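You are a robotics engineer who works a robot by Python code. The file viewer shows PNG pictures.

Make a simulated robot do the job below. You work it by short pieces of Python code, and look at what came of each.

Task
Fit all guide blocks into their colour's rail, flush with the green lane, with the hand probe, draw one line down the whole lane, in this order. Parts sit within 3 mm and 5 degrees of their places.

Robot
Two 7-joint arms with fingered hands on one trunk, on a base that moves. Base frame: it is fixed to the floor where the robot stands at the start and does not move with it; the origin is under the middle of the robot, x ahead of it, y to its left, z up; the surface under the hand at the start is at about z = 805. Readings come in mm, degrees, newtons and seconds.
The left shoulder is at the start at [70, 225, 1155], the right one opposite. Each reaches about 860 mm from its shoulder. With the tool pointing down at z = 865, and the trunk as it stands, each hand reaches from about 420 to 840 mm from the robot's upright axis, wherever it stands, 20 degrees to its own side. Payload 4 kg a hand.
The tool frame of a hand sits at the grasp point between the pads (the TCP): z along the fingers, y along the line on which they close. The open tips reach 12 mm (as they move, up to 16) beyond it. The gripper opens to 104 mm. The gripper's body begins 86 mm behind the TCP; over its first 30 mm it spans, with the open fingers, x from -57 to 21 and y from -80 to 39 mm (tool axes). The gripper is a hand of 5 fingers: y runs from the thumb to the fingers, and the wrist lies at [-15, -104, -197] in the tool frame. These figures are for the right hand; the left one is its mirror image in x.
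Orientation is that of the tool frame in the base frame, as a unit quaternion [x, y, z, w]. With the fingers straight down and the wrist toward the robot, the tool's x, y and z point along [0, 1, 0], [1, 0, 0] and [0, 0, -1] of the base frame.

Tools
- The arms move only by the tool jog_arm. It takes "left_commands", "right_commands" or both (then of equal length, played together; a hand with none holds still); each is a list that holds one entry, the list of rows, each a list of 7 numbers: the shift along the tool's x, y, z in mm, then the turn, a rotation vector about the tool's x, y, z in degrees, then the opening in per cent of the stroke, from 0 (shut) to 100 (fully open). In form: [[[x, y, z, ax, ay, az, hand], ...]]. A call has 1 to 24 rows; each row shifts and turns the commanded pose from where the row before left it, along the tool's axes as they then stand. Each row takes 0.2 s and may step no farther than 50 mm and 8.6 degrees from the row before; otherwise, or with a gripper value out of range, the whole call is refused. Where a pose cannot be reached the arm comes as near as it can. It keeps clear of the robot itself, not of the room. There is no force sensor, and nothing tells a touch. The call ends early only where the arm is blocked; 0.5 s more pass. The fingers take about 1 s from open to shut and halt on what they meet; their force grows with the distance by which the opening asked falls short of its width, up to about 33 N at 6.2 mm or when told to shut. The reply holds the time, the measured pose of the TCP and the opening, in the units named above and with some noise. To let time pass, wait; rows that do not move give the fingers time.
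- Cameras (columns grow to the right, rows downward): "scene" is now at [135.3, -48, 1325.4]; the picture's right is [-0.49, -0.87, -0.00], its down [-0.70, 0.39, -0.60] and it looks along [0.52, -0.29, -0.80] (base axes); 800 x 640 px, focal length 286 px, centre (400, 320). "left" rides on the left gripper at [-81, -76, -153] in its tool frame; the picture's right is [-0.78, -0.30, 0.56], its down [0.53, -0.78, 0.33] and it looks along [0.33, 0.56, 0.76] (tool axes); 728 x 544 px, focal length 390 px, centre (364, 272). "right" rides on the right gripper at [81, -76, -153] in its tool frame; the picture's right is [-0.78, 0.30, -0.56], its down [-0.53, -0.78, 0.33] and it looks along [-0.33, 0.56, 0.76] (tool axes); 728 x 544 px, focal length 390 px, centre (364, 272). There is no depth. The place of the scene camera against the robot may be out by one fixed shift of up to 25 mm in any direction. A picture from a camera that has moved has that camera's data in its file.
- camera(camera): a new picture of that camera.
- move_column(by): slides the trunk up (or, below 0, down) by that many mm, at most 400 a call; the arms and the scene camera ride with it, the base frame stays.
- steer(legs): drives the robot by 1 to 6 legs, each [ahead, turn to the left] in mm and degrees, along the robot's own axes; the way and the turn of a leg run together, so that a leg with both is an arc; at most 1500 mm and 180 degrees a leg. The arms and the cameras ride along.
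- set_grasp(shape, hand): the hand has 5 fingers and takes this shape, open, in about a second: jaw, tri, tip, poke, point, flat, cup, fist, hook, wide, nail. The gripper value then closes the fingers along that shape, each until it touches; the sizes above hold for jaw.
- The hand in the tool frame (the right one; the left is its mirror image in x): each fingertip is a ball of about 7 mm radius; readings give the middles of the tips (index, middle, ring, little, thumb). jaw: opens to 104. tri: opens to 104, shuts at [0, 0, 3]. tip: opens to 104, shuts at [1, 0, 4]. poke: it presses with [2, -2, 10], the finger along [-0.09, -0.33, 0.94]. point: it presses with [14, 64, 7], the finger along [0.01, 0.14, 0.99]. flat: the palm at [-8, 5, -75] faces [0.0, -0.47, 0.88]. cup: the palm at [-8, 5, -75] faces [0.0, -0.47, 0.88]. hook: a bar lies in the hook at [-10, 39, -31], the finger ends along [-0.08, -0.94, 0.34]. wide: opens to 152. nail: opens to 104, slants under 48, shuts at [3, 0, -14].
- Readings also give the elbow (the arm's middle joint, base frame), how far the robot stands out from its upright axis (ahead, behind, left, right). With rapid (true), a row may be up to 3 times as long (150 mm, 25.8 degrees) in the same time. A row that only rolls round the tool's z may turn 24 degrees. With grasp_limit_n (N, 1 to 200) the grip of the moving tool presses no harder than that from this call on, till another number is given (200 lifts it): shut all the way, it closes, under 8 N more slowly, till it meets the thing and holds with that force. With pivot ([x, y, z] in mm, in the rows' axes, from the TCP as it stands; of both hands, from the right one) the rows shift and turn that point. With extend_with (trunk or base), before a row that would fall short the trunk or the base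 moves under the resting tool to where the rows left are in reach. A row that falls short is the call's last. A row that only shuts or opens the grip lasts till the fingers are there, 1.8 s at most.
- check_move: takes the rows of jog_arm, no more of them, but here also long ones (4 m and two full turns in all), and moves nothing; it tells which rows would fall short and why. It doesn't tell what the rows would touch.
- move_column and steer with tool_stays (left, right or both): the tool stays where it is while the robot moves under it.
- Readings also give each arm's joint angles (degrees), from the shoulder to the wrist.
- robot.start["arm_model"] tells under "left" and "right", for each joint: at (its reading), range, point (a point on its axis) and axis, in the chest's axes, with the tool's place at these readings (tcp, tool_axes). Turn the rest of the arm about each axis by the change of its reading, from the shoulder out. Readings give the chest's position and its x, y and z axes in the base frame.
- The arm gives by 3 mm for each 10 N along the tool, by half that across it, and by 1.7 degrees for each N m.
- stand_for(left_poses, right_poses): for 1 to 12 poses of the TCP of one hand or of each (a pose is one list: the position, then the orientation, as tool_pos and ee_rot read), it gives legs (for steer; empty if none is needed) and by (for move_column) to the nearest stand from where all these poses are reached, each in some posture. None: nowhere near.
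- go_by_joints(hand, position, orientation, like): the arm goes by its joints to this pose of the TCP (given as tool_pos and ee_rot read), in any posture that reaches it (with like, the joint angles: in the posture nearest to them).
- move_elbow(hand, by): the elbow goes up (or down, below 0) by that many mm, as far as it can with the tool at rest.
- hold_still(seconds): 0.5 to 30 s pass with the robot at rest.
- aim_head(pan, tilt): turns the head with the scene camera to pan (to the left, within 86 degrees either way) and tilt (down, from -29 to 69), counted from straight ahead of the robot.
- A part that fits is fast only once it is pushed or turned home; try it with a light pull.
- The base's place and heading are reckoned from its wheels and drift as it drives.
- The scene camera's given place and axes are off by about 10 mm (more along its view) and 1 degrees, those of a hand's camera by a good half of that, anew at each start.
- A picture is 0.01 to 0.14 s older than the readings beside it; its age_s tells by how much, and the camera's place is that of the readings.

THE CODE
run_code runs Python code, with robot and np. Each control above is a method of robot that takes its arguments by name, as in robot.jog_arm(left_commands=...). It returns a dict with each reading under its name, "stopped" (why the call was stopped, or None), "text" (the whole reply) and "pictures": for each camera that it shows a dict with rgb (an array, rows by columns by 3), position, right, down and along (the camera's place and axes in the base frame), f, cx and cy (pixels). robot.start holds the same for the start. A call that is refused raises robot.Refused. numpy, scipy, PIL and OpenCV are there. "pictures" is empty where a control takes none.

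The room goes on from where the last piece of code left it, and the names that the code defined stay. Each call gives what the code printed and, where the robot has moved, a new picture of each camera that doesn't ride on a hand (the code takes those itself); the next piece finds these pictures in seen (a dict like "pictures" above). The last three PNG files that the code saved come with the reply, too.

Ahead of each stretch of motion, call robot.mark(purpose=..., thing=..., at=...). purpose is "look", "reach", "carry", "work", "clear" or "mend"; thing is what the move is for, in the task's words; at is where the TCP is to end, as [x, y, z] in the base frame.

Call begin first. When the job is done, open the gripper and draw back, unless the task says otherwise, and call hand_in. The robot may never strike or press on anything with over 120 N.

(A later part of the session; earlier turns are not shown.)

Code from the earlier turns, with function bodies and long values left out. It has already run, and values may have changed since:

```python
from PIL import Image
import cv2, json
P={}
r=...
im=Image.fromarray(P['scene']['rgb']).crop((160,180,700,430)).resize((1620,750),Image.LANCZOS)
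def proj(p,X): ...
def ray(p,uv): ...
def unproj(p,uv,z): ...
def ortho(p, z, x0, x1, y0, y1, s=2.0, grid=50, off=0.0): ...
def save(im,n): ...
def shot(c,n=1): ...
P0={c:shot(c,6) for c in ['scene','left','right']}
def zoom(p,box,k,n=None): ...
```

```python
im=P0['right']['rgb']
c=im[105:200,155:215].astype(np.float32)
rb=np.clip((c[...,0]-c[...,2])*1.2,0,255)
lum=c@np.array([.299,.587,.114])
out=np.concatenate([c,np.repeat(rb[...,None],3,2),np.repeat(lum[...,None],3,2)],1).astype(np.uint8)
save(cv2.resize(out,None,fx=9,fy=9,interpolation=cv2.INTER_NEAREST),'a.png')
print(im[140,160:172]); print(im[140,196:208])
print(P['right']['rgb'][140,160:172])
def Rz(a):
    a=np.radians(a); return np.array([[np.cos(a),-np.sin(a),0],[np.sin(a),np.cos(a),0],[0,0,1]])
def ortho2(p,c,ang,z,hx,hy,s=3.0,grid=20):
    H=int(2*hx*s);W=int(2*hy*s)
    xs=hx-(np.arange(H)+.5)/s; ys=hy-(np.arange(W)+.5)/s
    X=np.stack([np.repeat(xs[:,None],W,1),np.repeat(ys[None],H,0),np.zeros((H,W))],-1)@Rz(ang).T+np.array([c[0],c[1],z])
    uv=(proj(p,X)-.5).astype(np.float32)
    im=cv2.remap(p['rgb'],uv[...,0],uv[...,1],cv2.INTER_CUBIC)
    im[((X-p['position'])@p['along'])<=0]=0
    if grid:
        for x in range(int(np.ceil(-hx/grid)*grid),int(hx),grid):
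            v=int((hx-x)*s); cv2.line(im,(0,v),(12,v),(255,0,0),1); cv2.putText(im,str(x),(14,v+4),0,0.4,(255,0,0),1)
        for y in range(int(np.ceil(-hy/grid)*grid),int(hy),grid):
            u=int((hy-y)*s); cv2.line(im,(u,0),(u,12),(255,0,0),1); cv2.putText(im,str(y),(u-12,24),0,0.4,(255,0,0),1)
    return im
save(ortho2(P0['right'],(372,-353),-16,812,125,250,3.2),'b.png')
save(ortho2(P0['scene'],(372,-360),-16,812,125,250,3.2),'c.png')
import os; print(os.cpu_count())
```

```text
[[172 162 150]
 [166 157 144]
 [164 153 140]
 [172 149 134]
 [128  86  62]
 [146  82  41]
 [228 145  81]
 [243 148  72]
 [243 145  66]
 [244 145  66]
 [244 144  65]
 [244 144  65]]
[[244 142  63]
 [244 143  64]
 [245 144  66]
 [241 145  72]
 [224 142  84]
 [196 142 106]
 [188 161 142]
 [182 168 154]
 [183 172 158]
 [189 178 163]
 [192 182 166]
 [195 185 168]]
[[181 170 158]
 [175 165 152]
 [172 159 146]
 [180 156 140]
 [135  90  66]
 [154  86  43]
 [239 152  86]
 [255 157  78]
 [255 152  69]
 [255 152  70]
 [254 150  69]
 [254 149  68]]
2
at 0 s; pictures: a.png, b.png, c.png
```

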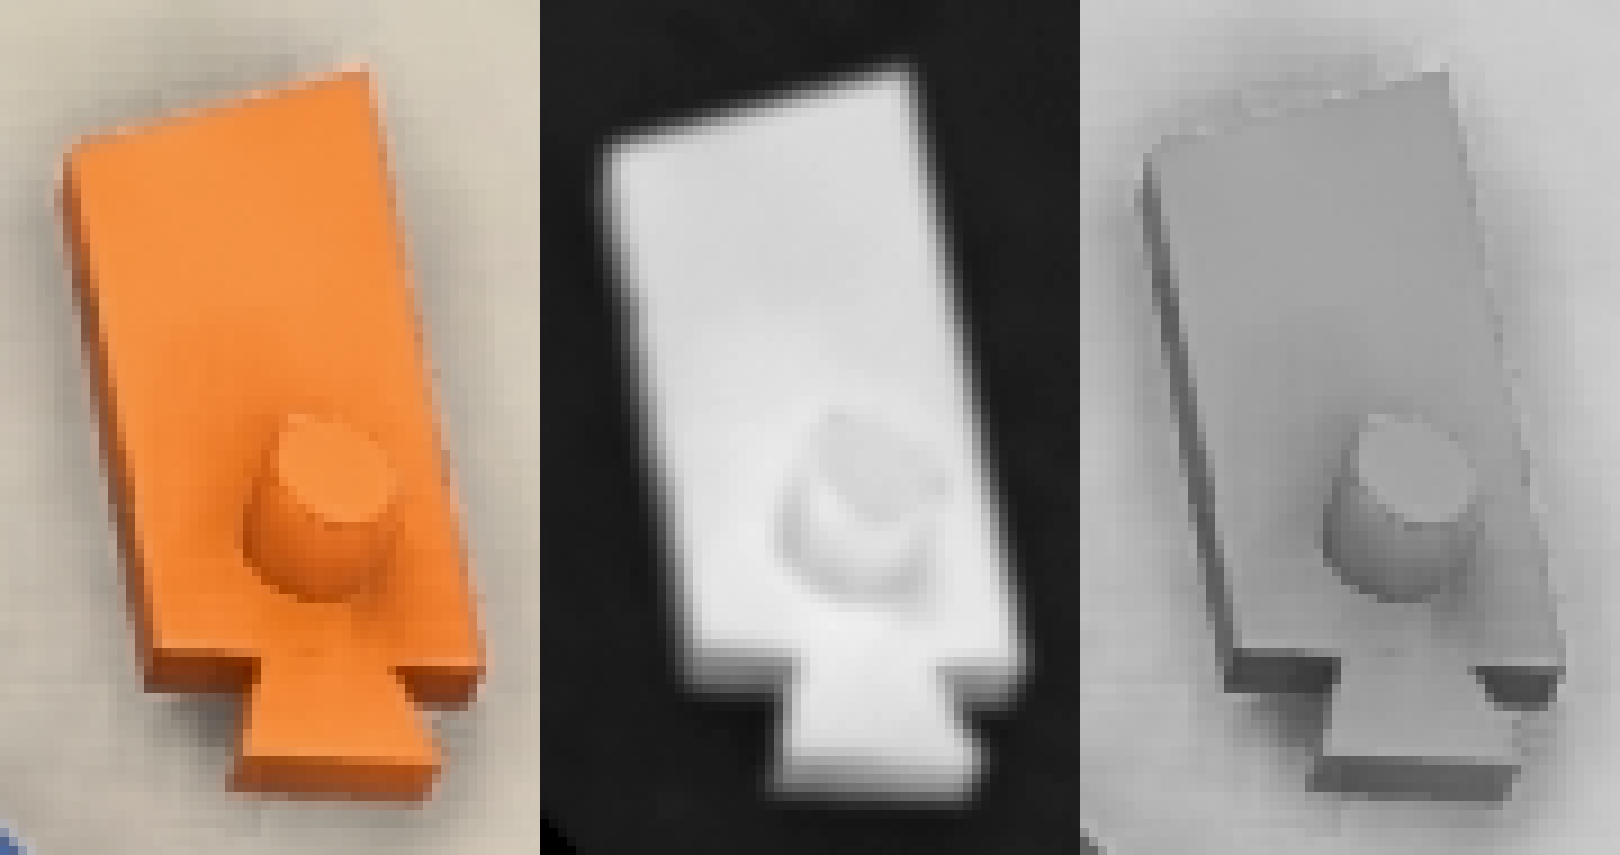

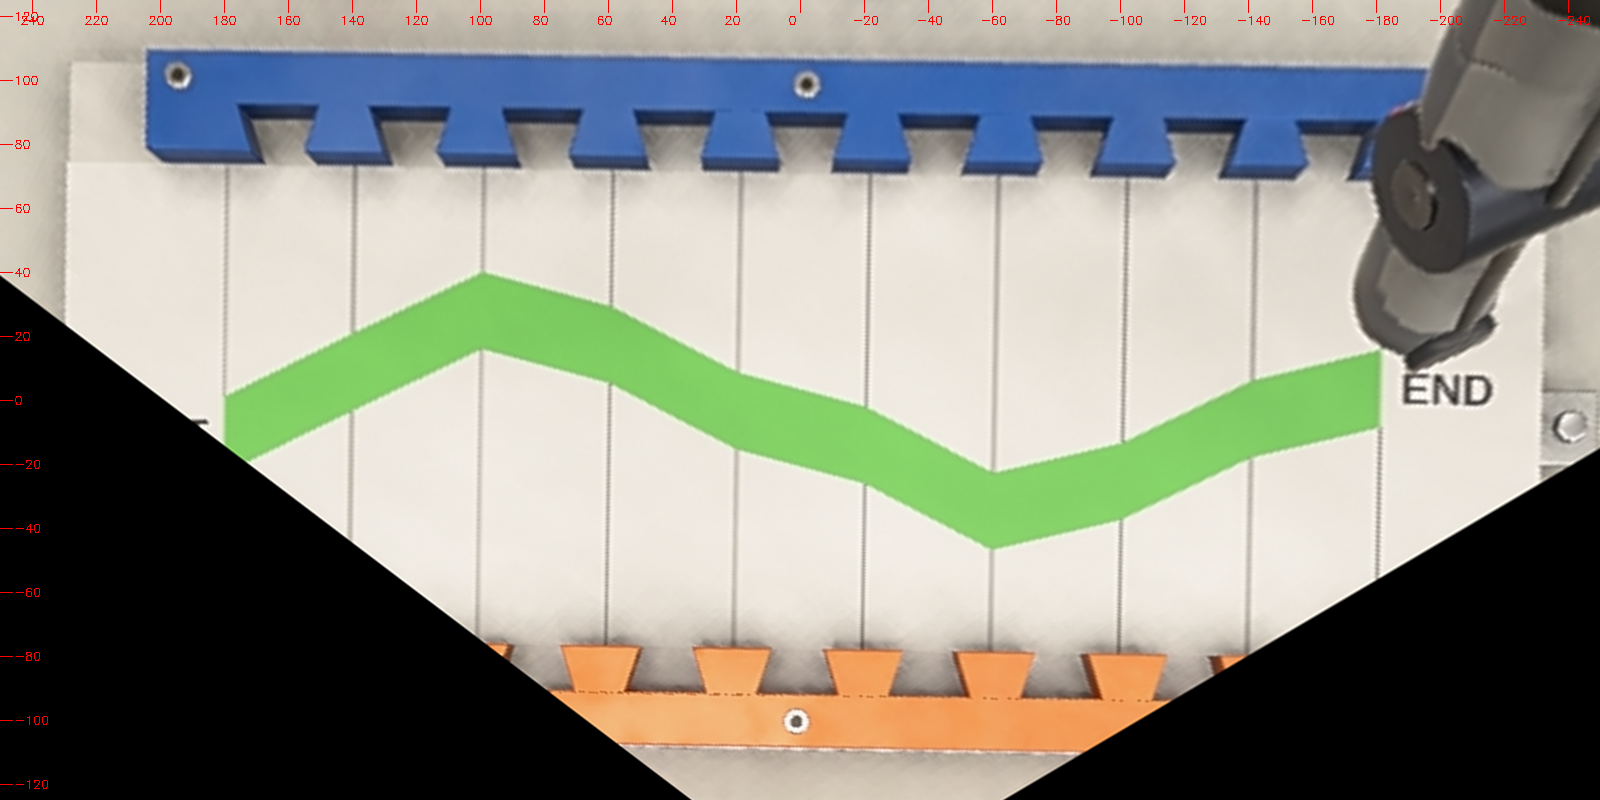

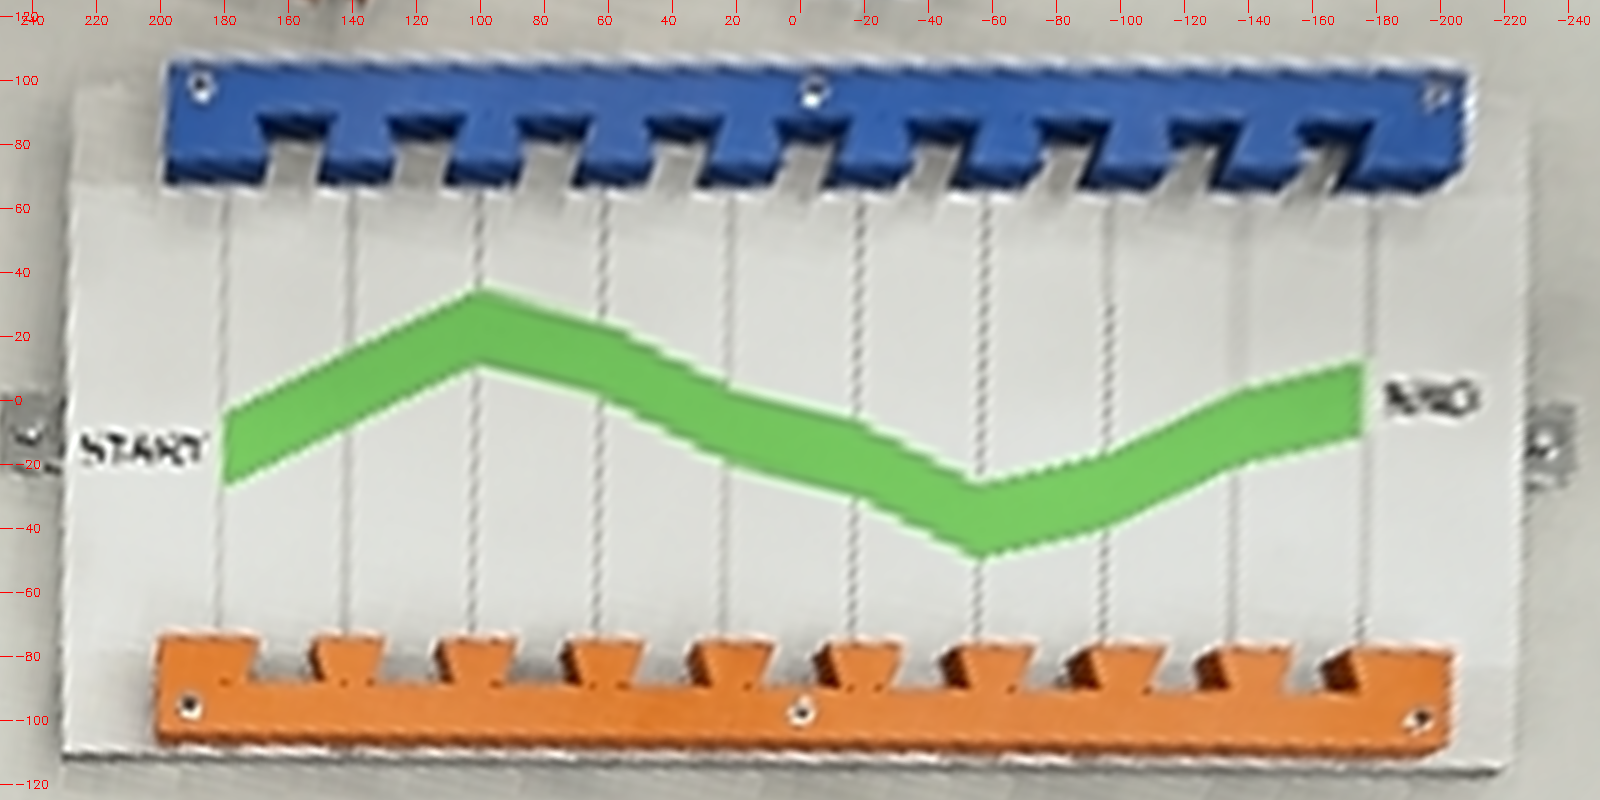

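```python
lib=r'''
import numpy as np, cv2
from scipy.spatial.transform import Rotation as Rot
from scipy.optimize import least_squares, minimize, linear_sum_assignment
from scipy import ndimage as ndi
def T_of(R=None,t=(0,0,0)):
    T=np.eye(4); T[:3,3]=t
    if R is not None: T[:3,:3]=R
    return T
def Rz(a):
    a=np.radians(a); return np.array([[np.cos(a),-np.sin(a),0],[np.sin(a),np.cos(a),0],[0,0,1]])
def Tp(x,y,z,a): return T_of(Rz(a),(x,y,z))
def T6(v): return T_of(Rot.from_rotvec(np.radians(v[3:6])).as_matrix(),v[:3])
def v6(T): return np.r_[T[:3,3],np.degrees(Rot.from_matrix(T[:3,:3]).as_rotvec())]
def inv(T):
    R=T[:3,:3].T; return T_of(R,-R@T[:3,3])
def ap(T,X): return np.asarray(X,float)@T[:3,:3].T+T[:3,3]
def yaw_of(T): return np.degrees(np.arctan2(T[1,0],T[0,0]))
def wrap(a): return (a+180)%360-180
def camT(p):
    R=np.stack([p['right'],p['down'],p['along']],1); U,_,Vt=np.linalg.svd(R)
    return T_of(U@Vt,p['position'])
def pr(p,Xc):  # camera-frame points -> pixel (array index coordinates)
    return np.stack([p['cx']-.5+p['f']*Xc[...,0]/Xc[...,2],p['cy']-.5+p['f']*Xc[...,1]/Xc[...,2]],-1)
LC=np.array([-10,10,30,20,0,-10,-30,-20,0,10.])
G=dict(w=38.5,wn=14.,we=23.,dl=14.,t=10.,k=16.,kr=8.,kh=20.,dL=0.,D=75.,lw=12.,rt=10.,rw=31.,rl=202.,sn=16.,se=25.5,sd=14.5,pitch=40.)
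def blockL(col,i,g):
    if col=='b': L=g['D']-g['lw']-LC+g['dL']; return L[i],L[i+1]
    L=g['D']-g['lw']+LC+g['dL']; return L[i+1],L[i]
def block_model(col,i,g,L=None):
    La,Lb=blockL(col,i,g) if L is None else L
    w=g['w']/2; e=(La-Lb)*(1-g['w']/40)/2; La-=e; Lb+=e
    poly=np.array([[0,w],[-La,w],[-Lb,-w],[0,-w],[0,-g['wn']/2],[g['dl'],-g['we']/2],[g['dl'],g['we']/2],[0,g['wn']/2]])
    a=np.arange(16)*2*np.pi/16; r=g['kr']*1.013
    kn=np.stack([-g['k']+r*np.cos(a),r*np.sin(a)],1)
    return [dict(poly=poly,z0=0,z1=g['t'],col=col,kind='body'),dict(poly=kn,z0=g['t'],z1=g['t']+g['kh'],col=col,kind='knob')]
def board_model(g):
    D=g['D']; pts=[[D+g['rw'],-g['rl']],[D+g['rw'],g['rl']],[D,g['rl']]]
    for i in range(9):
        y=g['pitch']*(4-i)
        pts+=[[D,y+g['sn']/2],[D+g['sd'],y+g['se']/2],[D+g['sd'],y-g['se']/2],[D,y-g['sn']/2]]
    pts+=[[D,-g['rl']]]; pts=np.array(pts,float)
    ys=g['pitch']*(4.5-np.arange(10))
    lane=np.r_[np.stack([LC-g['lw'],ys],1),np.stack([LC+g['lw'],ys],1)[::-1]]
    return [dict(poly=pts,z0=0,z1=g['rt'],col='b',kind='body'),dict(poly=-pts,z0=0,z1=g['rt'],col='o',kind='body'),dict(poly=lane,z0=0,z1=0,col='g',kind='flat')]
def slotT(col,i,g,gap=0.):
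    y=g['pitch']*(4-i)
    return Tp(g['D']-gap,y,0,0) if col=='b' else Tp(-g['D']+gap,y,0,180)
def verts(model):
    out=[]
    for m in model:
        n=len(m['poly']); out+=[np.c_[m['poly'],np.full(n,m['z1'])],np.c_[m['poly'],np.full(n,m['z0'])]]
    return np.concatenate(out)
def chroma(rgb,col):
    f=rgb.astype(np.float32)
    if col=='o': return f[...,0]-f[...,2]
    if col=='b': return f[...,2]-f[...,0]
    return f[...,1]-(f[...,0]+f[...,2])/2
def sil(p,Tco,model,box,k=3):
    im=np.zeros(((box[3]-box[1])*k,(box[2]-box[0])*k),np.uint8)
    for m in model:
        n=len(m['poly']); V=verts([m]); uv=(pr(p,ap(Tco,V))-box[:2]+.5)*k-.5
        q=np.round(uv*16).astype(np.int32)
        cv2.fillPoly(im,[q[:n]],255,8,4)
        for j in range(n): cv2.fillConvexPoly(im,q[[j,(j+1)%n,n+(j+1)%n,n+j]],255,8,4)
    return cv2.resize(im,None,fx=1/k,fy=1/k,interpolation=cv2.INTER_AREA)/255.
def pip(poly,pts):
    x=pts[:,0:1];y=pts[:,1:2]; a=poly; b=np.roll(poly,-1,0)
    with np.errstate(all='ignore'):
        c=((a[:,1]>y)!=(b[:,1]>y))&(x<(b[:,0]-a[:,0])*(y-a[:,1])/(b[:,1]-a[:,1])+a[:,0])
    return c.sum(1)%2==1
def occluded(X,C,model,eps=.15):
    o=np.zeros(len(X),bool)
    for m in model:
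        if m['kind']=='flat': continue
        for z in np.linspace(m['z0']+eps*2,m['z1']-eps/3,7):
            t=(z-X[:,2])/(C[2]-X[:,2]); ok=(z>X[:,2]+eps)&~o
            if ok.any(): o[ok]|=pip(m['poly'],X[ok,:2]+t[ok,None]*(C[:2]-X[ok,:2]))
    return o
def chans(p):
    if 'ch' not in p:
        f=p['rgb'].astype(np.float32)
        p['ch']={'l':cv2.GaussianBlur(f@np.array([.299,.587,.114],np.float32),(0,0),.6),'o':chroma(f,'o'),'b':chroma(f,'b'),'g':chroma(f,'g')}
    return p['ch']
def measure(p,Tco,model,rng=3.,step=3.,others=(),knob=True,mask=None):
    """edge samples of model. others: (T_other_from_this, model). returns dict i0,i1,t,uv,n,typ"""
    ch=chans(p); C=inv(Tco)[:3,3]; V=verts(model); Vc=ap(Tco,V); S=[]; base=0
    H,W=ch['l'].shape
    for m in model:
        n=len(m['poly'])
        for j in range(n):
            if m['kind']=='knob' and not knob: break
            a,b=m['poly'][j],m['poly'][(j+1)%n]; d=b-a; no=np.array([d[1],-d[0],0])/np.linalg.norm(d)
            i0,i1=base+j,base+(j+1)%n
            if min(Vc[i0,2],Vc[i1,2])<20: continue
            u0,u1=pr(p,Vc[i0]),pr(p,Vc[i1]); Lp=np.linalg.norm(u1-u0)
            if Lp<.5 or Lp>3000: continue
            nn=np.array([(u1-u0)[1],-(u1-u0)[0]])/Lp
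            mid=(V[i0]+V[i1])/2; um=pr(p,ap(Tco,mid))
            if nn@(pr(p,ap(Tco,mid+no*.1))-um)<0: nn=-nn
            sw=nn@(pr(p,ap(Tco,(V[i0+n]+V[i1+n])/2))-um) if m['kind']!='flat' else 0
            if m['kind']=='knob': ts=np.array([.5])
            else:
                if Lp<6: continue
                k=max(1,int((Lp-5)/step)); ts=(2.5+(np.arange(k)+.5)*(Lp-5)/k)/Lp
            if m['kind']=='knob': L=[(0,1),(n,3)] if sw>3 else []
            elif sw<.7: L=[(0,0)]
            elif sw<2.5: L=[(n,4)]
            else: L=[(0,1),(n,2)]
            for o,typ in L:
                for t in ts: S.append((i0+o,i1+o,t,nn[0],nn[1],typ,'obg'.index(m['col']),no[0],no[1],max(sw,0)))
        base+=2*n
    if not S: return None
    S=np.array(S); i0=S[:,0].astype(int);i1=S[:,1].astype(int);t=S[:,2];nn=S[:,3:5];typ=S[:,5].astype(int);ci=S[:,6].astype(int)
    X=V[i0]*(1-t[:,None])+V[i1]*t[:,None]; uv=pr(p,ap(Tco,X))
    ok=(uv[:,0]>6)&(uv[:,0]<W-7)&(uv[:,1]>6)&(uv[:,1]<H-7)
    no=np.c_[S[:,7:9],np.zeros(len(S))]; mm=np.linalg.norm(X-C,axis=1)[:,None]/p['f']
    for e in (.3,2.5*mm):
        Xe=X+no*e
        ok&=~occluded(Xe,C,model)
        for To,mo in others: ok&=~occluded(ap(To,Xe),ap(To,C),mo)
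    if mask is not None:
        q=np.clip(np.round(uv).astype(int),0,[W-1,H-1]); ok&=~mask[q[:,1],q[:,0]]
    s=np.arange(-rng-2.5,rng+2.51,.25); tt=np.stack([-nn[:,1],nn[:,0]],1)
    def prof(im):
        acc=0
        for a in (-1,0,1):
            q=uv[:,None,:]+s[None,:,None]*nn[:,None,:]+a*tt[:,None,:]
            acc=acc+cv2.remap(im,q[...,0].astype(np.float32),q[...,1].astype(np.float32),cv2.INTER_LINEAR,borderMode=cv2.BORDER_REPLICATE)
        return acc/3
    Pl=prof(ch['l']); Pc=np.zeros_like(Pl)
    for k,c in enumerate('obg'):
        if (ci==k).any(): Pc[ci==k]=prof(ch[c])[ci==k]
    sg=np.where((typ==1),1,-1)[:,None]
    Pm=np.where(((typ==0)|(typ==4))[:,None],Pc,Pl*sg)
    g=np.zeros_like(Pm); g[:,3:-3]=(Pm[:,:-6]-Pm[:,6:])/1.5
    g=ndi.gaussian_filter1d(g,1.2,axis=1)
    gw=g*np.exp(-.5*(s/(rng*1.2))**2); gw[:,np.abs(s)>rng]=-1e3
    j=gw.argmax(1); r=np.arange(len(j))
    for _ in range(3):
        j=np.clip(j+(g[r,j+1]>g[r,j])*1-(g[r,j-1]>g[r,j])*1,9,len(s)-10)
    a,b,c=g[r,j-1],g[r,j],g[r,j+1]
    ok&=(b>=a)&(b>=c)&(b>np.where((typ==0)|(typ==4),12,5))
    d=s[j]+.25*np.clip(.5*(a-c)/np.minimum(a-2*b+c,-1e-6),-1,1)
    cin=Pc[r,j-8]; cout=Pc[r,j+8]
    ok&=cin>np.where(ci==2,35,45)-20*(typ==2)
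    ok&=np.where((typ==1)|(typ==3),(cout>30)|(S[:,9]<4),cout<cin-15)
    ok&=np.abs(d)<rng
    return dict(i0=i0[ok],i1=i1[ok],t=t[ok],uv=(uv+nn*d[:,None])[ok],n=nn[ok],typ=typ[ok],ci=ci[ok],ntot=len(ok))
def resid(p,Tco,V,M):
    X=V[M['i0']]*(1-M['t'][:,None])+V[M['i1']]*M['t'][:,None]
    return ((pr(p,ap(Tco,X))-M['uv'])*M['n']).sum(1)
def overlay(p,items,box=None,k=3,Ms=()):
    if box is None: box=(0,0,p['rgb'].shape[1],p['rgb'].shape[0])
    box=[max(0,int(box[0])),max(0,int(box[1])),min(p['rgb'].shape[1],int(box[2])),min(p['rgb'].shape[0],int(box[3]))]
    im=cv2.resize(p['rgb'][box[1]:box[3],box[0]:box[2]],None,fx=k,fy=k,interpolation=cv2.INTER_CUBIC).copy()
    f=lambda uv: np.round(((uv-box[:2]+.5)*k-.5)*16).astype(np.int32)
    for Tco,model in items:
        for m in model:
            n=len(m['poly']); Vc=ap(Tco,verts([m]))
            if Vc[:,2].min()<10: continue
            cv2.polylines(im,[f(pr(p,Vc[:n]))],True,(255,255,0) if m['col']=='b' else (0,0,0),1,cv2.LINE_AA,4)
    for M in Ms:
        for q,ty in zip(f(M['uv']),M['typ']): cv2.circle(im,tuple(int(a) for a in q),24,[(255,0,0),(0,255,255),(255,0,255),(255,255,255),(0,255,0)][ty],-1,cv2.LINE_AA,4)
    return im
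'''
open('lib.py','w').write(lib); exec(lib)
guess={'O1':(430,0,168),'O2':(535,-25,225),'O3':(700,-100,-35),'O4':(580,-240,218),'O5':(680,-315,-63),'O6':(555,-360,167),'O7':(600,-460,22),'O8':(540,-545,25),'O9':(670,-635,132),
'B1':(910,55,20),'B2':(860,-40,130),'B3':(835,-190,-65),'B4':(725,80,197),'B5':(645,165,75),'B6':(608,-75,75),'B7':(512,180,178),'B8':(515,70,165),'B9':(512,-430,-108)}
ps=P0['scene']; Tcs=inv(camT(ps)); ZT=805.
score={};fitp={}
for nme,(x,y,a) in guess.items():
    col=nme[0].lower(); c=chroma(ps['rgb'],col); thr=90 if col=='o' else 45
    lab,_=ndi.label(c>thr); uv=pr(ps,ap(Tcs,[x,y,812])).round().astype(int); m=lab==lab[uv[1],uv[0]]
    ys,xs=np.nonzero(m); box=np.array([xs.min()-8,ys.min()-8,xs.max()+9,ys.max()+9]); mm=m[box[1]:box[3],box[0]:box[2]]*1.
    cen=unproj(ps,np.array([xs.mean()+.5,ys.mean()+.5]),812)
    for i in range(9):
        mod=block_model(col,i,G); L=np.mean(blockL(col,i,G))
        def f(v):
            T=Tp(cen[0]+v[0],cen[1]+v[1],ZT,v[2])@Tp(L/2-4,0,0,0)
            return ((sil(ps,Tcs@T,mod,box)-mm)**2).sum()/mm.sum()
        r=minimize(f,[0,0,a],method='Nelder-Mead',options=dict(initial_simplex=np.array([[0,0,a],[3,0,a],[0,3,a],[0,0,a+8]]),xatol=.3,fatol=1e-3,maxfev=70))
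        score[nme,i]=r.fun; v=r.x; fitp[nme,i]=Tp(cen[0]+v[0],cen[1]+v[1],ZT,v[2])@Tp(L/2-4,0,0,0)
BL={}
for C in 'OB':
    names=[n for n in guess if n[0]==C]; S=np.array([[score[n,i] for i in range(9)] for n in names])
    r,c=linear_sum_assignment(S)
    for k,i in zip(r,c):
        n=names[k]; BL[n]=dict(col=C.lower(),i=int(i),T=fitp[n,i]); print(n,i,np.round(S[k],2),BL[n]['T'][:2,3].round(),round(yaw_of(BL[n]['T'])))
save(overlay(ps,[(Tcs@b['T'],block_model(b['col'],b['i'],G)) for b in BL.values()],(165,195,520,415),4),'a.png')
```

```text
O1 3 [0.13 0.22 0.33 0.12 0.11 0.28 0.34 0.17 0.12] [414.   1.] 165
O2 5 [0.56 0.73 0.82 0.81 0.49 0.2  0.22 0.37 0.68] [534. -38.] -133
O3 0 [0.14 0.43 0.47 0.28 0.15 0.22 0.21 0.05 0.21] [ 732. -114.] -31
O4 1 [0.18 0.16 0.27 0.2  0.23 0.33 0.44 0.28 0.16] [ 552. -267.] -142
O5 8 [0.11 0.36 0.39 0.21 0.13 0.26 0.27 0.09 0.15] [ 694. -346.] -61
O6 6 [0.67 0.88 0.9  0.89 0.58 0.33 0.21 0.48 0.77] [ 543. -358.] 162
O7 4 [0.26 0.54 0.68 0.45 0.21 0.16 0.31 0.23 0.33] [ 625. -452.] 22
O8 7 [0.38 0.7  0.84 0.5  0.31 0.24 0.21 0.19 0.46] [ 562. -544.] 23
O9 2 [0.15 0.1  0.11 0.07 0.18 0.27 0.28 0.21 0.11] [ 642. -606.] 129
B1 8 [0.19 0.09 0.15 0.13 0.27 0.47 0.52 0.31 0.12] [939.  71.] 14
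B2 7 [0.07 0.27 0.37 0.23 0.14 0.21 0.27 0.13 0.13] [840. -13.] 132
B3 6 [0.18 0.39 0.5  0.35 0.17 0.14 0.13 0.09 0.26] [ 859. -225.] -62
B4 0 [0.11 0.13 0.15 0.15 0.18 0.4  0.46 0.25 0.07] [700.  75.] -163
B5 3 [0.31 0.25 0.18 0.18 0.42 0.46 0.55 0.44 0.24] [651. 190.] 76
B6 5 [0.23 0.4  0.45 0.3  0.17 0.16 0.21 0.2  0.28] [622. -36.] 76
B7 1 [0.54 0.17 0.17 0.31 0.58 0.62 0.68 0.69 0.44] [502. 182.] 176
B8 4 [0.14 0.22 0.28 0.11 0.13 0.33 0.3  0.2  0.1 ] [492.  79.] 164
B9 2 [0.62 0.41 0.23 0.55 0.89 0.63 0.63 0.62 0.61] [ 510. -449.] -107
at 0 s; pictures: a.png
```

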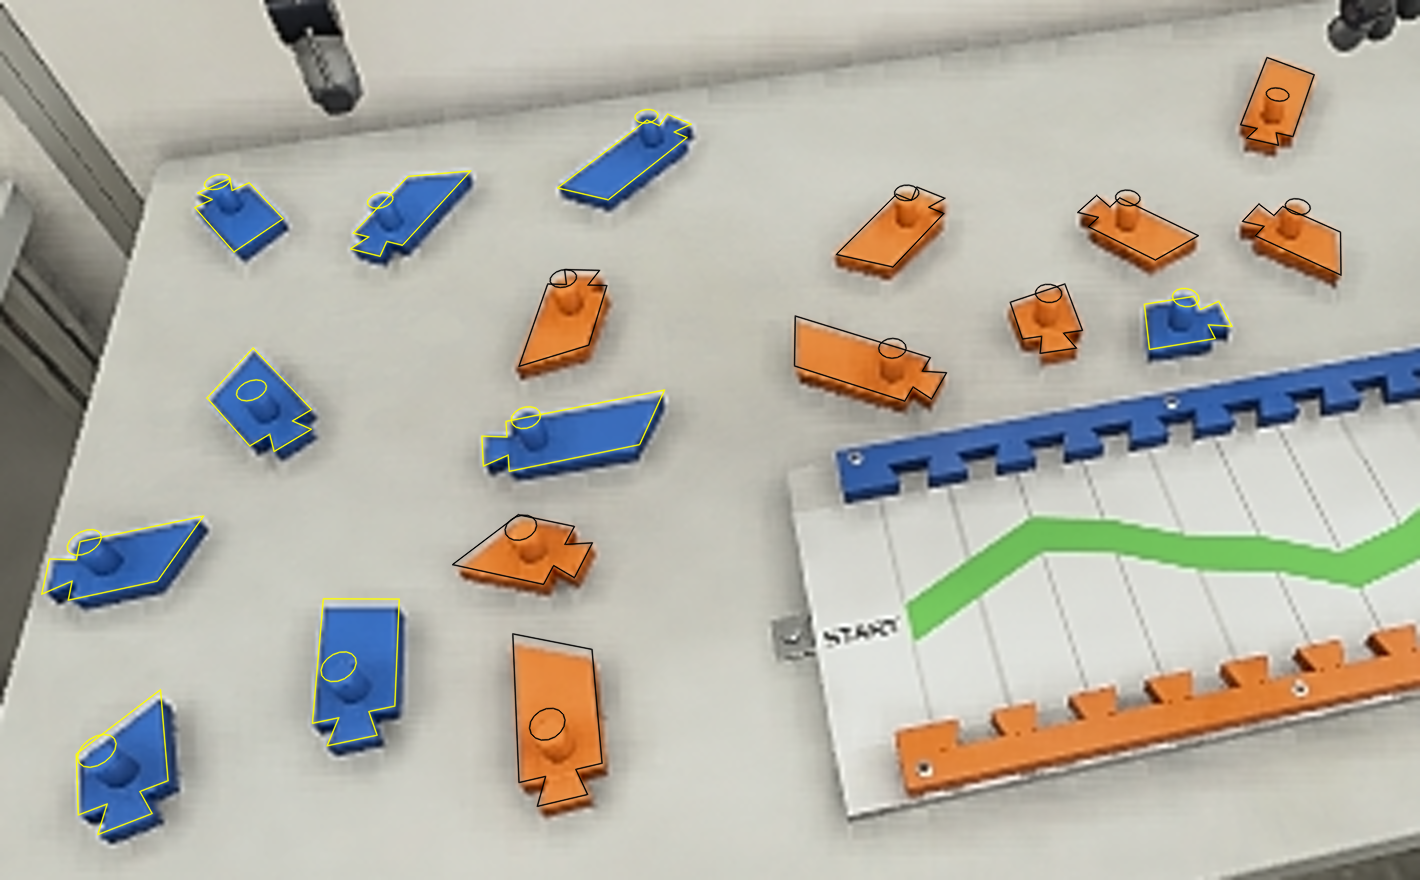

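```python
lib2=r'''
class BA:
    def __init__(s): s.x={}; s.pri={}; s.obs=[]
    def add(s,k,v,sig=None,mu=None):
        s.x[k]=np.atleast_1d(np.array(v,float)).copy()
        if sig is not None: s.pri[k]=(s.x[k].copy() if mu is None else np.atleast_1d(np.array(mu,float)),np.ones(len(s.x[k]))*sig)
    def solve(s,free=None,iters=4,obs=None,c=.5):
        obs=s.obs if obs is None else obs
        used=set(k for o in obs for k in o['deps'])
        keys=[k for k in s.x if k in used and (free is None or k in free)]; idx={}; n=0
        for k in keys: idx[k]=np.arange(n,n+len(s.x[k])); n+=len(s.x[k])
        for it in range(iters):
            H=np.eye(n)*1e-9; g=np.zeros(n)
            for o in obs:
                ks=[k for k in o['deps'] if k in idx]
                if not ks: continue
                r=o['f'](s.x); J=[]; I=[]
                if len(r)==0: continue
                for k in ks:
                    for j in range(len(s.x[k])):
                        s.x[k][j]+=1e-3; J.append((o['f'](s.x)-r)/1e-3); s.x[k][j]-=1e-3; I.append(idx[k][j])
                J=np.array(J).T; w=o.get('w',1.)/o['sig']**2/(1+(r/o.get('c',c))**2)
                H[np.ix_(I,I)]+=J.T@(J*w[:,None]); g[I]+=J.T@(w*r)
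            for k in keys:
                if k in s.pri:
                    mu,sg=s.pri[k]; H[idx[k],idx[k]]+=1/sg**2; g[idx[k]]+=(s.x[k]-mu)/sg**2
            d=-np.linalg.solve(H,g)
            for k in keys: s.x[k]+=d[idx[k]]
        C=np.linalg.inv(H); s.sd={k:np.sqrt(np.diag(C)[idx[k]]) for k in keys}
GB=['w','wn','we','dl','t','k','kr','kh','dL']; GR=['D','rt','rw','rl','sn','se','sd','lwv']
def gdict(x):
    g=dict(G); g.update(zip(GB,x['gb'])); g.update(zip(GR,x['gr'])); return g
def mod_of(x,name):
    g=gdict(x)
    if name=='board':
        g['lw']=g['lwv']; return board_model(g)
    g['D']=75.; return block_model(BL[name]['col'],BL[name]['i'],g,x.get('L'+name))
_vc={}
def V_of(x,name):
    key=(name,x['gb'].tobytes(),x['gr'].tobytes(),x['L'+name].tobytes() if 'L'+name in x else BL.get(name,{}).get('i'))
    if key not in _vc:
        if len(_vc)>3000: _vc.clear()
        _vc[key]=verts(mod_of(x,name))
    return _vc[key]
'''
open('lib2.py','w').write(lib2); exec(lib2)
G.update(t=8.,kh=14.,rt=8.,lwv=12.)
ba=BA()
ba.add('gb',[G[k] for k in GB],2.); ba.add('gr',[G[k] for k in GR],2.)
ba.add('cam_scene',np.zeros(6),np.array([15,15,20,1,1,1.]))
for c in ('left','right'): ba.add('cam_'+c,np.zeros(6),np.array([4,4,6,.5,.5,.5]))
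for c in P0: ba.add('bias_'+c,np.zeros(5),.3)
ba.add('zt',805.,3.); ba.add('board',[372,-353,-16.5],20.); ba.add('bh',5.,3.)
for n,b in BL.items(): ba.add(n,[b['T'][0,3],b['T'][1,3],yaw_of(b['T'])],30.)
def objT(x,n):
    v=x[n]; return Tp(v[0],v[1],x['zt'][0]+(x['bh'][0] if n=='board' else 0),v[2])
def Tcam0(x,c): return camT(P0[c])@T6(x['cam_'+c])
# coarse start: colour-blob centroids
def blob_obs(c,n):
    p=P0[c]; b=BL[n]; T=inv(camT(p))@objT(ba.x,n); L=np.mean(blockL(b['col'],b['i'],G)); X=np.array([-L/2+4,0,5])
    Xc=ap(T,X)
    if Xc[2]<50: return None
    uv=pr(p,Xc); m=chroma(p['rgb'],b['col'])>(95 if b['col']=='o' else 45); lab,k=ndi.label(m)
    cs=np.array(ndi.center_of_mass(m,lab,range(1,k+1)))[:,::-1]; j=np.linalg.norm(cs-uv,axis=1).argmin()
    ys,xs=np.nonzero(lab==j+1)
    if np.linalg.norm(cs[j]-uv)>25 or xs.min()<2 or ys.min()<2 or xs.max()>m.shape[1]-3 or ys.max()>m.shape[0]-3: return None
    u=cs[j]
    return dict(deps=['cam_'+c,n,'zt'],f=lambda x:pr(p,ap(inv(Tcam0(x,c))@objT(x,n),X))-u,sig=1.5,c=4.)
vis={'scene':list(BL),'left':['B1','B2','B3','B4','B6','B8','O2','O3'],'right':['O4','O5','O6','O7','O8','B9']}
ob=[o for c in vis for n in vis[c] for o in [blob_obs(c,n)] if o]
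def pt_obs(c,X,u): return dict(deps=['cam_'+c,'board','zt'],f=lambda x:pr(P0[c],ap(inv(Tcam0(x,c))@objT(x,'board'),X))-u,sig=1.,c=4.)
for c,cen,pts in [('right',(372,-353),[((100,42),(483,272)),((-60,-42),(992,548)),((-180,22),(1381,351)),((180,2),(225,397))]),('scene',(372,-360),[((100,42),(483,288)),((-60,-42),(978,560)),((-180,22),(1364,360)),((180,2),(227,416))])]:
    for (Y,X),(u,v) in pts:
        W=Rz(-16)@np.array([125-v/3.2,250-u/3.2,0])+[cen[0],cen[1],812]
        ob.append(pt_obs(c,np.array([X,Y,0.]),proj(P0[c],W)-.5))
ba.solve(obs=ob,iters=8)
np.set_printoptions(precision=2,suppress=True,linewidth=170)
for k in ['cam_scene','cam_left','cam_right','zt','board']: print(k,ba.x[k],ba.sd[k])
vis['scene'].append('board'); vis['right']+=['board','B3']; vis['left']+=['O1','O4','O5','B5']
def edge_obs0(c,n,rng):
    p=P0[c]; M=measure(p,inv(Tcam0(ba.x,c))@objT(ba.x,n),mod_of(ba.x,n),rng=rng)
    if M is None or len(M['t'])<5: return None
    deps=['cam_'+c,n,'zt','bias_'+c]+(['bh','gr'] if n=='board' else ['gb'])+(['L'+n] if 'L'+n in ba.x else [])
    return dict(deps=deps,f=lambda x:resid(p,inv(Tcam0(x,c))@objT(x,n),V_of(x,n),M)+x['bias_'+c][M['typ']],sig=.6,M=M,cam=c,n=n,c=rng/4)
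import time; t0=time.time()
for rng in (4,4,3,2.5,2,2):
    ba.obs=[o for c in vis for n in vis[c] for o in [edge_obs0(c,n,rng)] if o]
    ba.solve(iters=3)
print(time.time()-t0)
for k in ba.x: print(k,ba.x[k],ba.sd.get(k))
print(GB,GR)
for o in ba.obs: print(o['cam'],o['n'],len(o['M']['t']),o['M']['ntot'],np.round(np.std(o['f'](ba.x)),2),end=' | ')
for c,box,k in [('right',(0,90,430,544),3),('left',(320,110,728,544),3),('scene',(165,195,600,415),4)]:
    save(overlay(P0[c],[(inv(Tcam0(ba.x,c))@objT(ba.x,n),mod_of(ba.x,n)) for n in vis[c]],box,k),c+'.png')
```

```text
cam_scene [ -2.1    0.43 -12.51  -0.32  -0.32  -0.21] [6.74 6.68 4.99 0.53 0.48 0.37]
cam_left [ 2.48 -4.88  3.91  0.69  0.4  -0.2 ] [3.48 3.5  4.84 0.41 0.4  0.43]
cam_right [-2.03  2.35 -1.23 -0.02 -0.29 -0.35] [3.19 3.35 3.35 0.39 0.38 0.38]
zt [806.24] [2.52]
board [ 363.15 -351.22  -16.47] [3.83 3.66 0.41]
11.839841604232788
gb [38.77 15.13 23.63 14.08 10.2  15.34  7.24 18.3  -1.65] [0.18 0.74 0.73 0.16 0.25 0.18 0.17 0.32 0.24]
gr [ 74.03  11.15  29.81 199.89  16.16  24.79  13.85  11.8 ] [0.09 0.22 0.12 0.24 0.33 0.33 0.06 0.09]
cam_scene [  2.39  -2.21 -18.21  -0.61  -0.77   0.08] [3.29 2.54 2.85 0.08 0.2  0.25]
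cam_left [ 3.07 -6.39  2.89  0.74  0.07 -0.2 ] [2.55 2.7  2.75 0.2  0.16 0.24]
cam_right [-1.83  2.46 -5.09 -0.04 -0.57 -0.21] [2.61 2.64 2.85 0.18 0.13 0.24]
bias_scene [ 0.01 -0.06 -0.09  0.01 -0.77] [0.06 0.08 0.09 0.1  0.08]
bias_left [-0.   -0.09 -0.07  0.3  -0.83] [0.11 0.11 0.13 0.16 0.12]
bias_right [ 0.15 -0.22 -0.22  0.04 -0.94] [0.09 0.08 0.08 0.15 0.13]
zt [805.] [2.31]
board [ 360.03 -347.76  -16.63] [3.01 2.7  0.31]
bh [9.6] [0.75]
O1 [408.03  14.21 166.32] [3.09 2.72 0.48]
O2 [ 532.7   -24.26 -131.09] [3.03 2.77 0.46]
O3 [ 729.36 -100.33  -34.28] [3.01 3.15 0.45]
O4 [ 550.54 -256.29 -140.4 ] [2.91 2.77 0.35]
O5 [ 690.23 -334.75  -64.84] [3.04 3.06 0.38]
O6 [ 540.77 -349.76  165.14] [3.01 2.77 0.73]
O7 [ 619.61 -443.83   19.69] [3.22 2.92 0.61]
O8 [ 557.69 -533.89   25.87] [3.43 2.84 0.58]
O9 [ 639.7  -599.17  129.72] [3.85 3.18 1.83]
B1 [946.46  90.49  17.68] [3.58 3.99 1.05]
B2 [846.86   2.81 131.51] [3.29 3.56 0.51]
B3 [ 860.18 -212.9   -64.64] [3.09 3.57 0.39]
B4 [ 705.41   93.24 -162.2 ] [3.35 3.17 0.58]
B5 [653.52 210.1   76.01] [3.64 3.12 0.59]
B6 [623.04 -23.07  73.22] [3.05 2.91 0.38]
B7 [499.71 202.79 176.68] [3.59 2.89 1.08]
B8 [489.98  96.32 164.71] [3.27 2.78 0.38]
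B9 [ 505.15 -440.14 -108.3 ] [3.18 2.75 0.63]
['w', 'wn', 'we', 'dl', 't', 'k', 'kr', 'kh', 'dL'] ['D', 'rt', 'rw', 'rl', 'sn', 'se', 'sd', 'lwv']
scene O1 36 37 0.25 | scene O2 26 26 0.22 | scene O3 29 29 0.07 | scene O4 36 38 0.13 | scene O5 28 28 0.19 | scene O6 19 20 0.18 | scene O7 27 28 0.24 | scene O8 25 27 0.14 | scene O9 22 23 0.15 | scene B1 19 26 0.2 | scene B2 25 32 0.11 | scene B3 31 36 0.31 | scene B4 25 25 0.33 | scene B5 38 42 0.26 | scene B6 44 46 0.15 | scene B7 41 43 0.2 | scene B8 37 38 0.12 | scene B9 22 23 0.37 | scene board 294 301 0.13 | left B1 41 42 0.35 | left B2 64 67 0.2 | left B3 93 96 0.18 | left B4 51 52 0.15 | left B6 75 77 0.29 | left B8 96 96 0.23 | left O2 57 58 0.22 | left O3 69 70 0.18 | left O1 41 113 0.14 | left O4 87 156 0.07 | left O5 72 104 0.2 | left B5 56 57 0.17 | right O4 78 79 0.29 | right O5 74 77 0.15 | right O6 52 52 0.17 | right O7 61 63 0.18 | right O8 56 59 0.13 | right B9 55 55 0.2 | right board 823 1195 0.1 | right B3 63 85 0.29 |
at 0 s; pictures: right.png, left.png, scene.png
```

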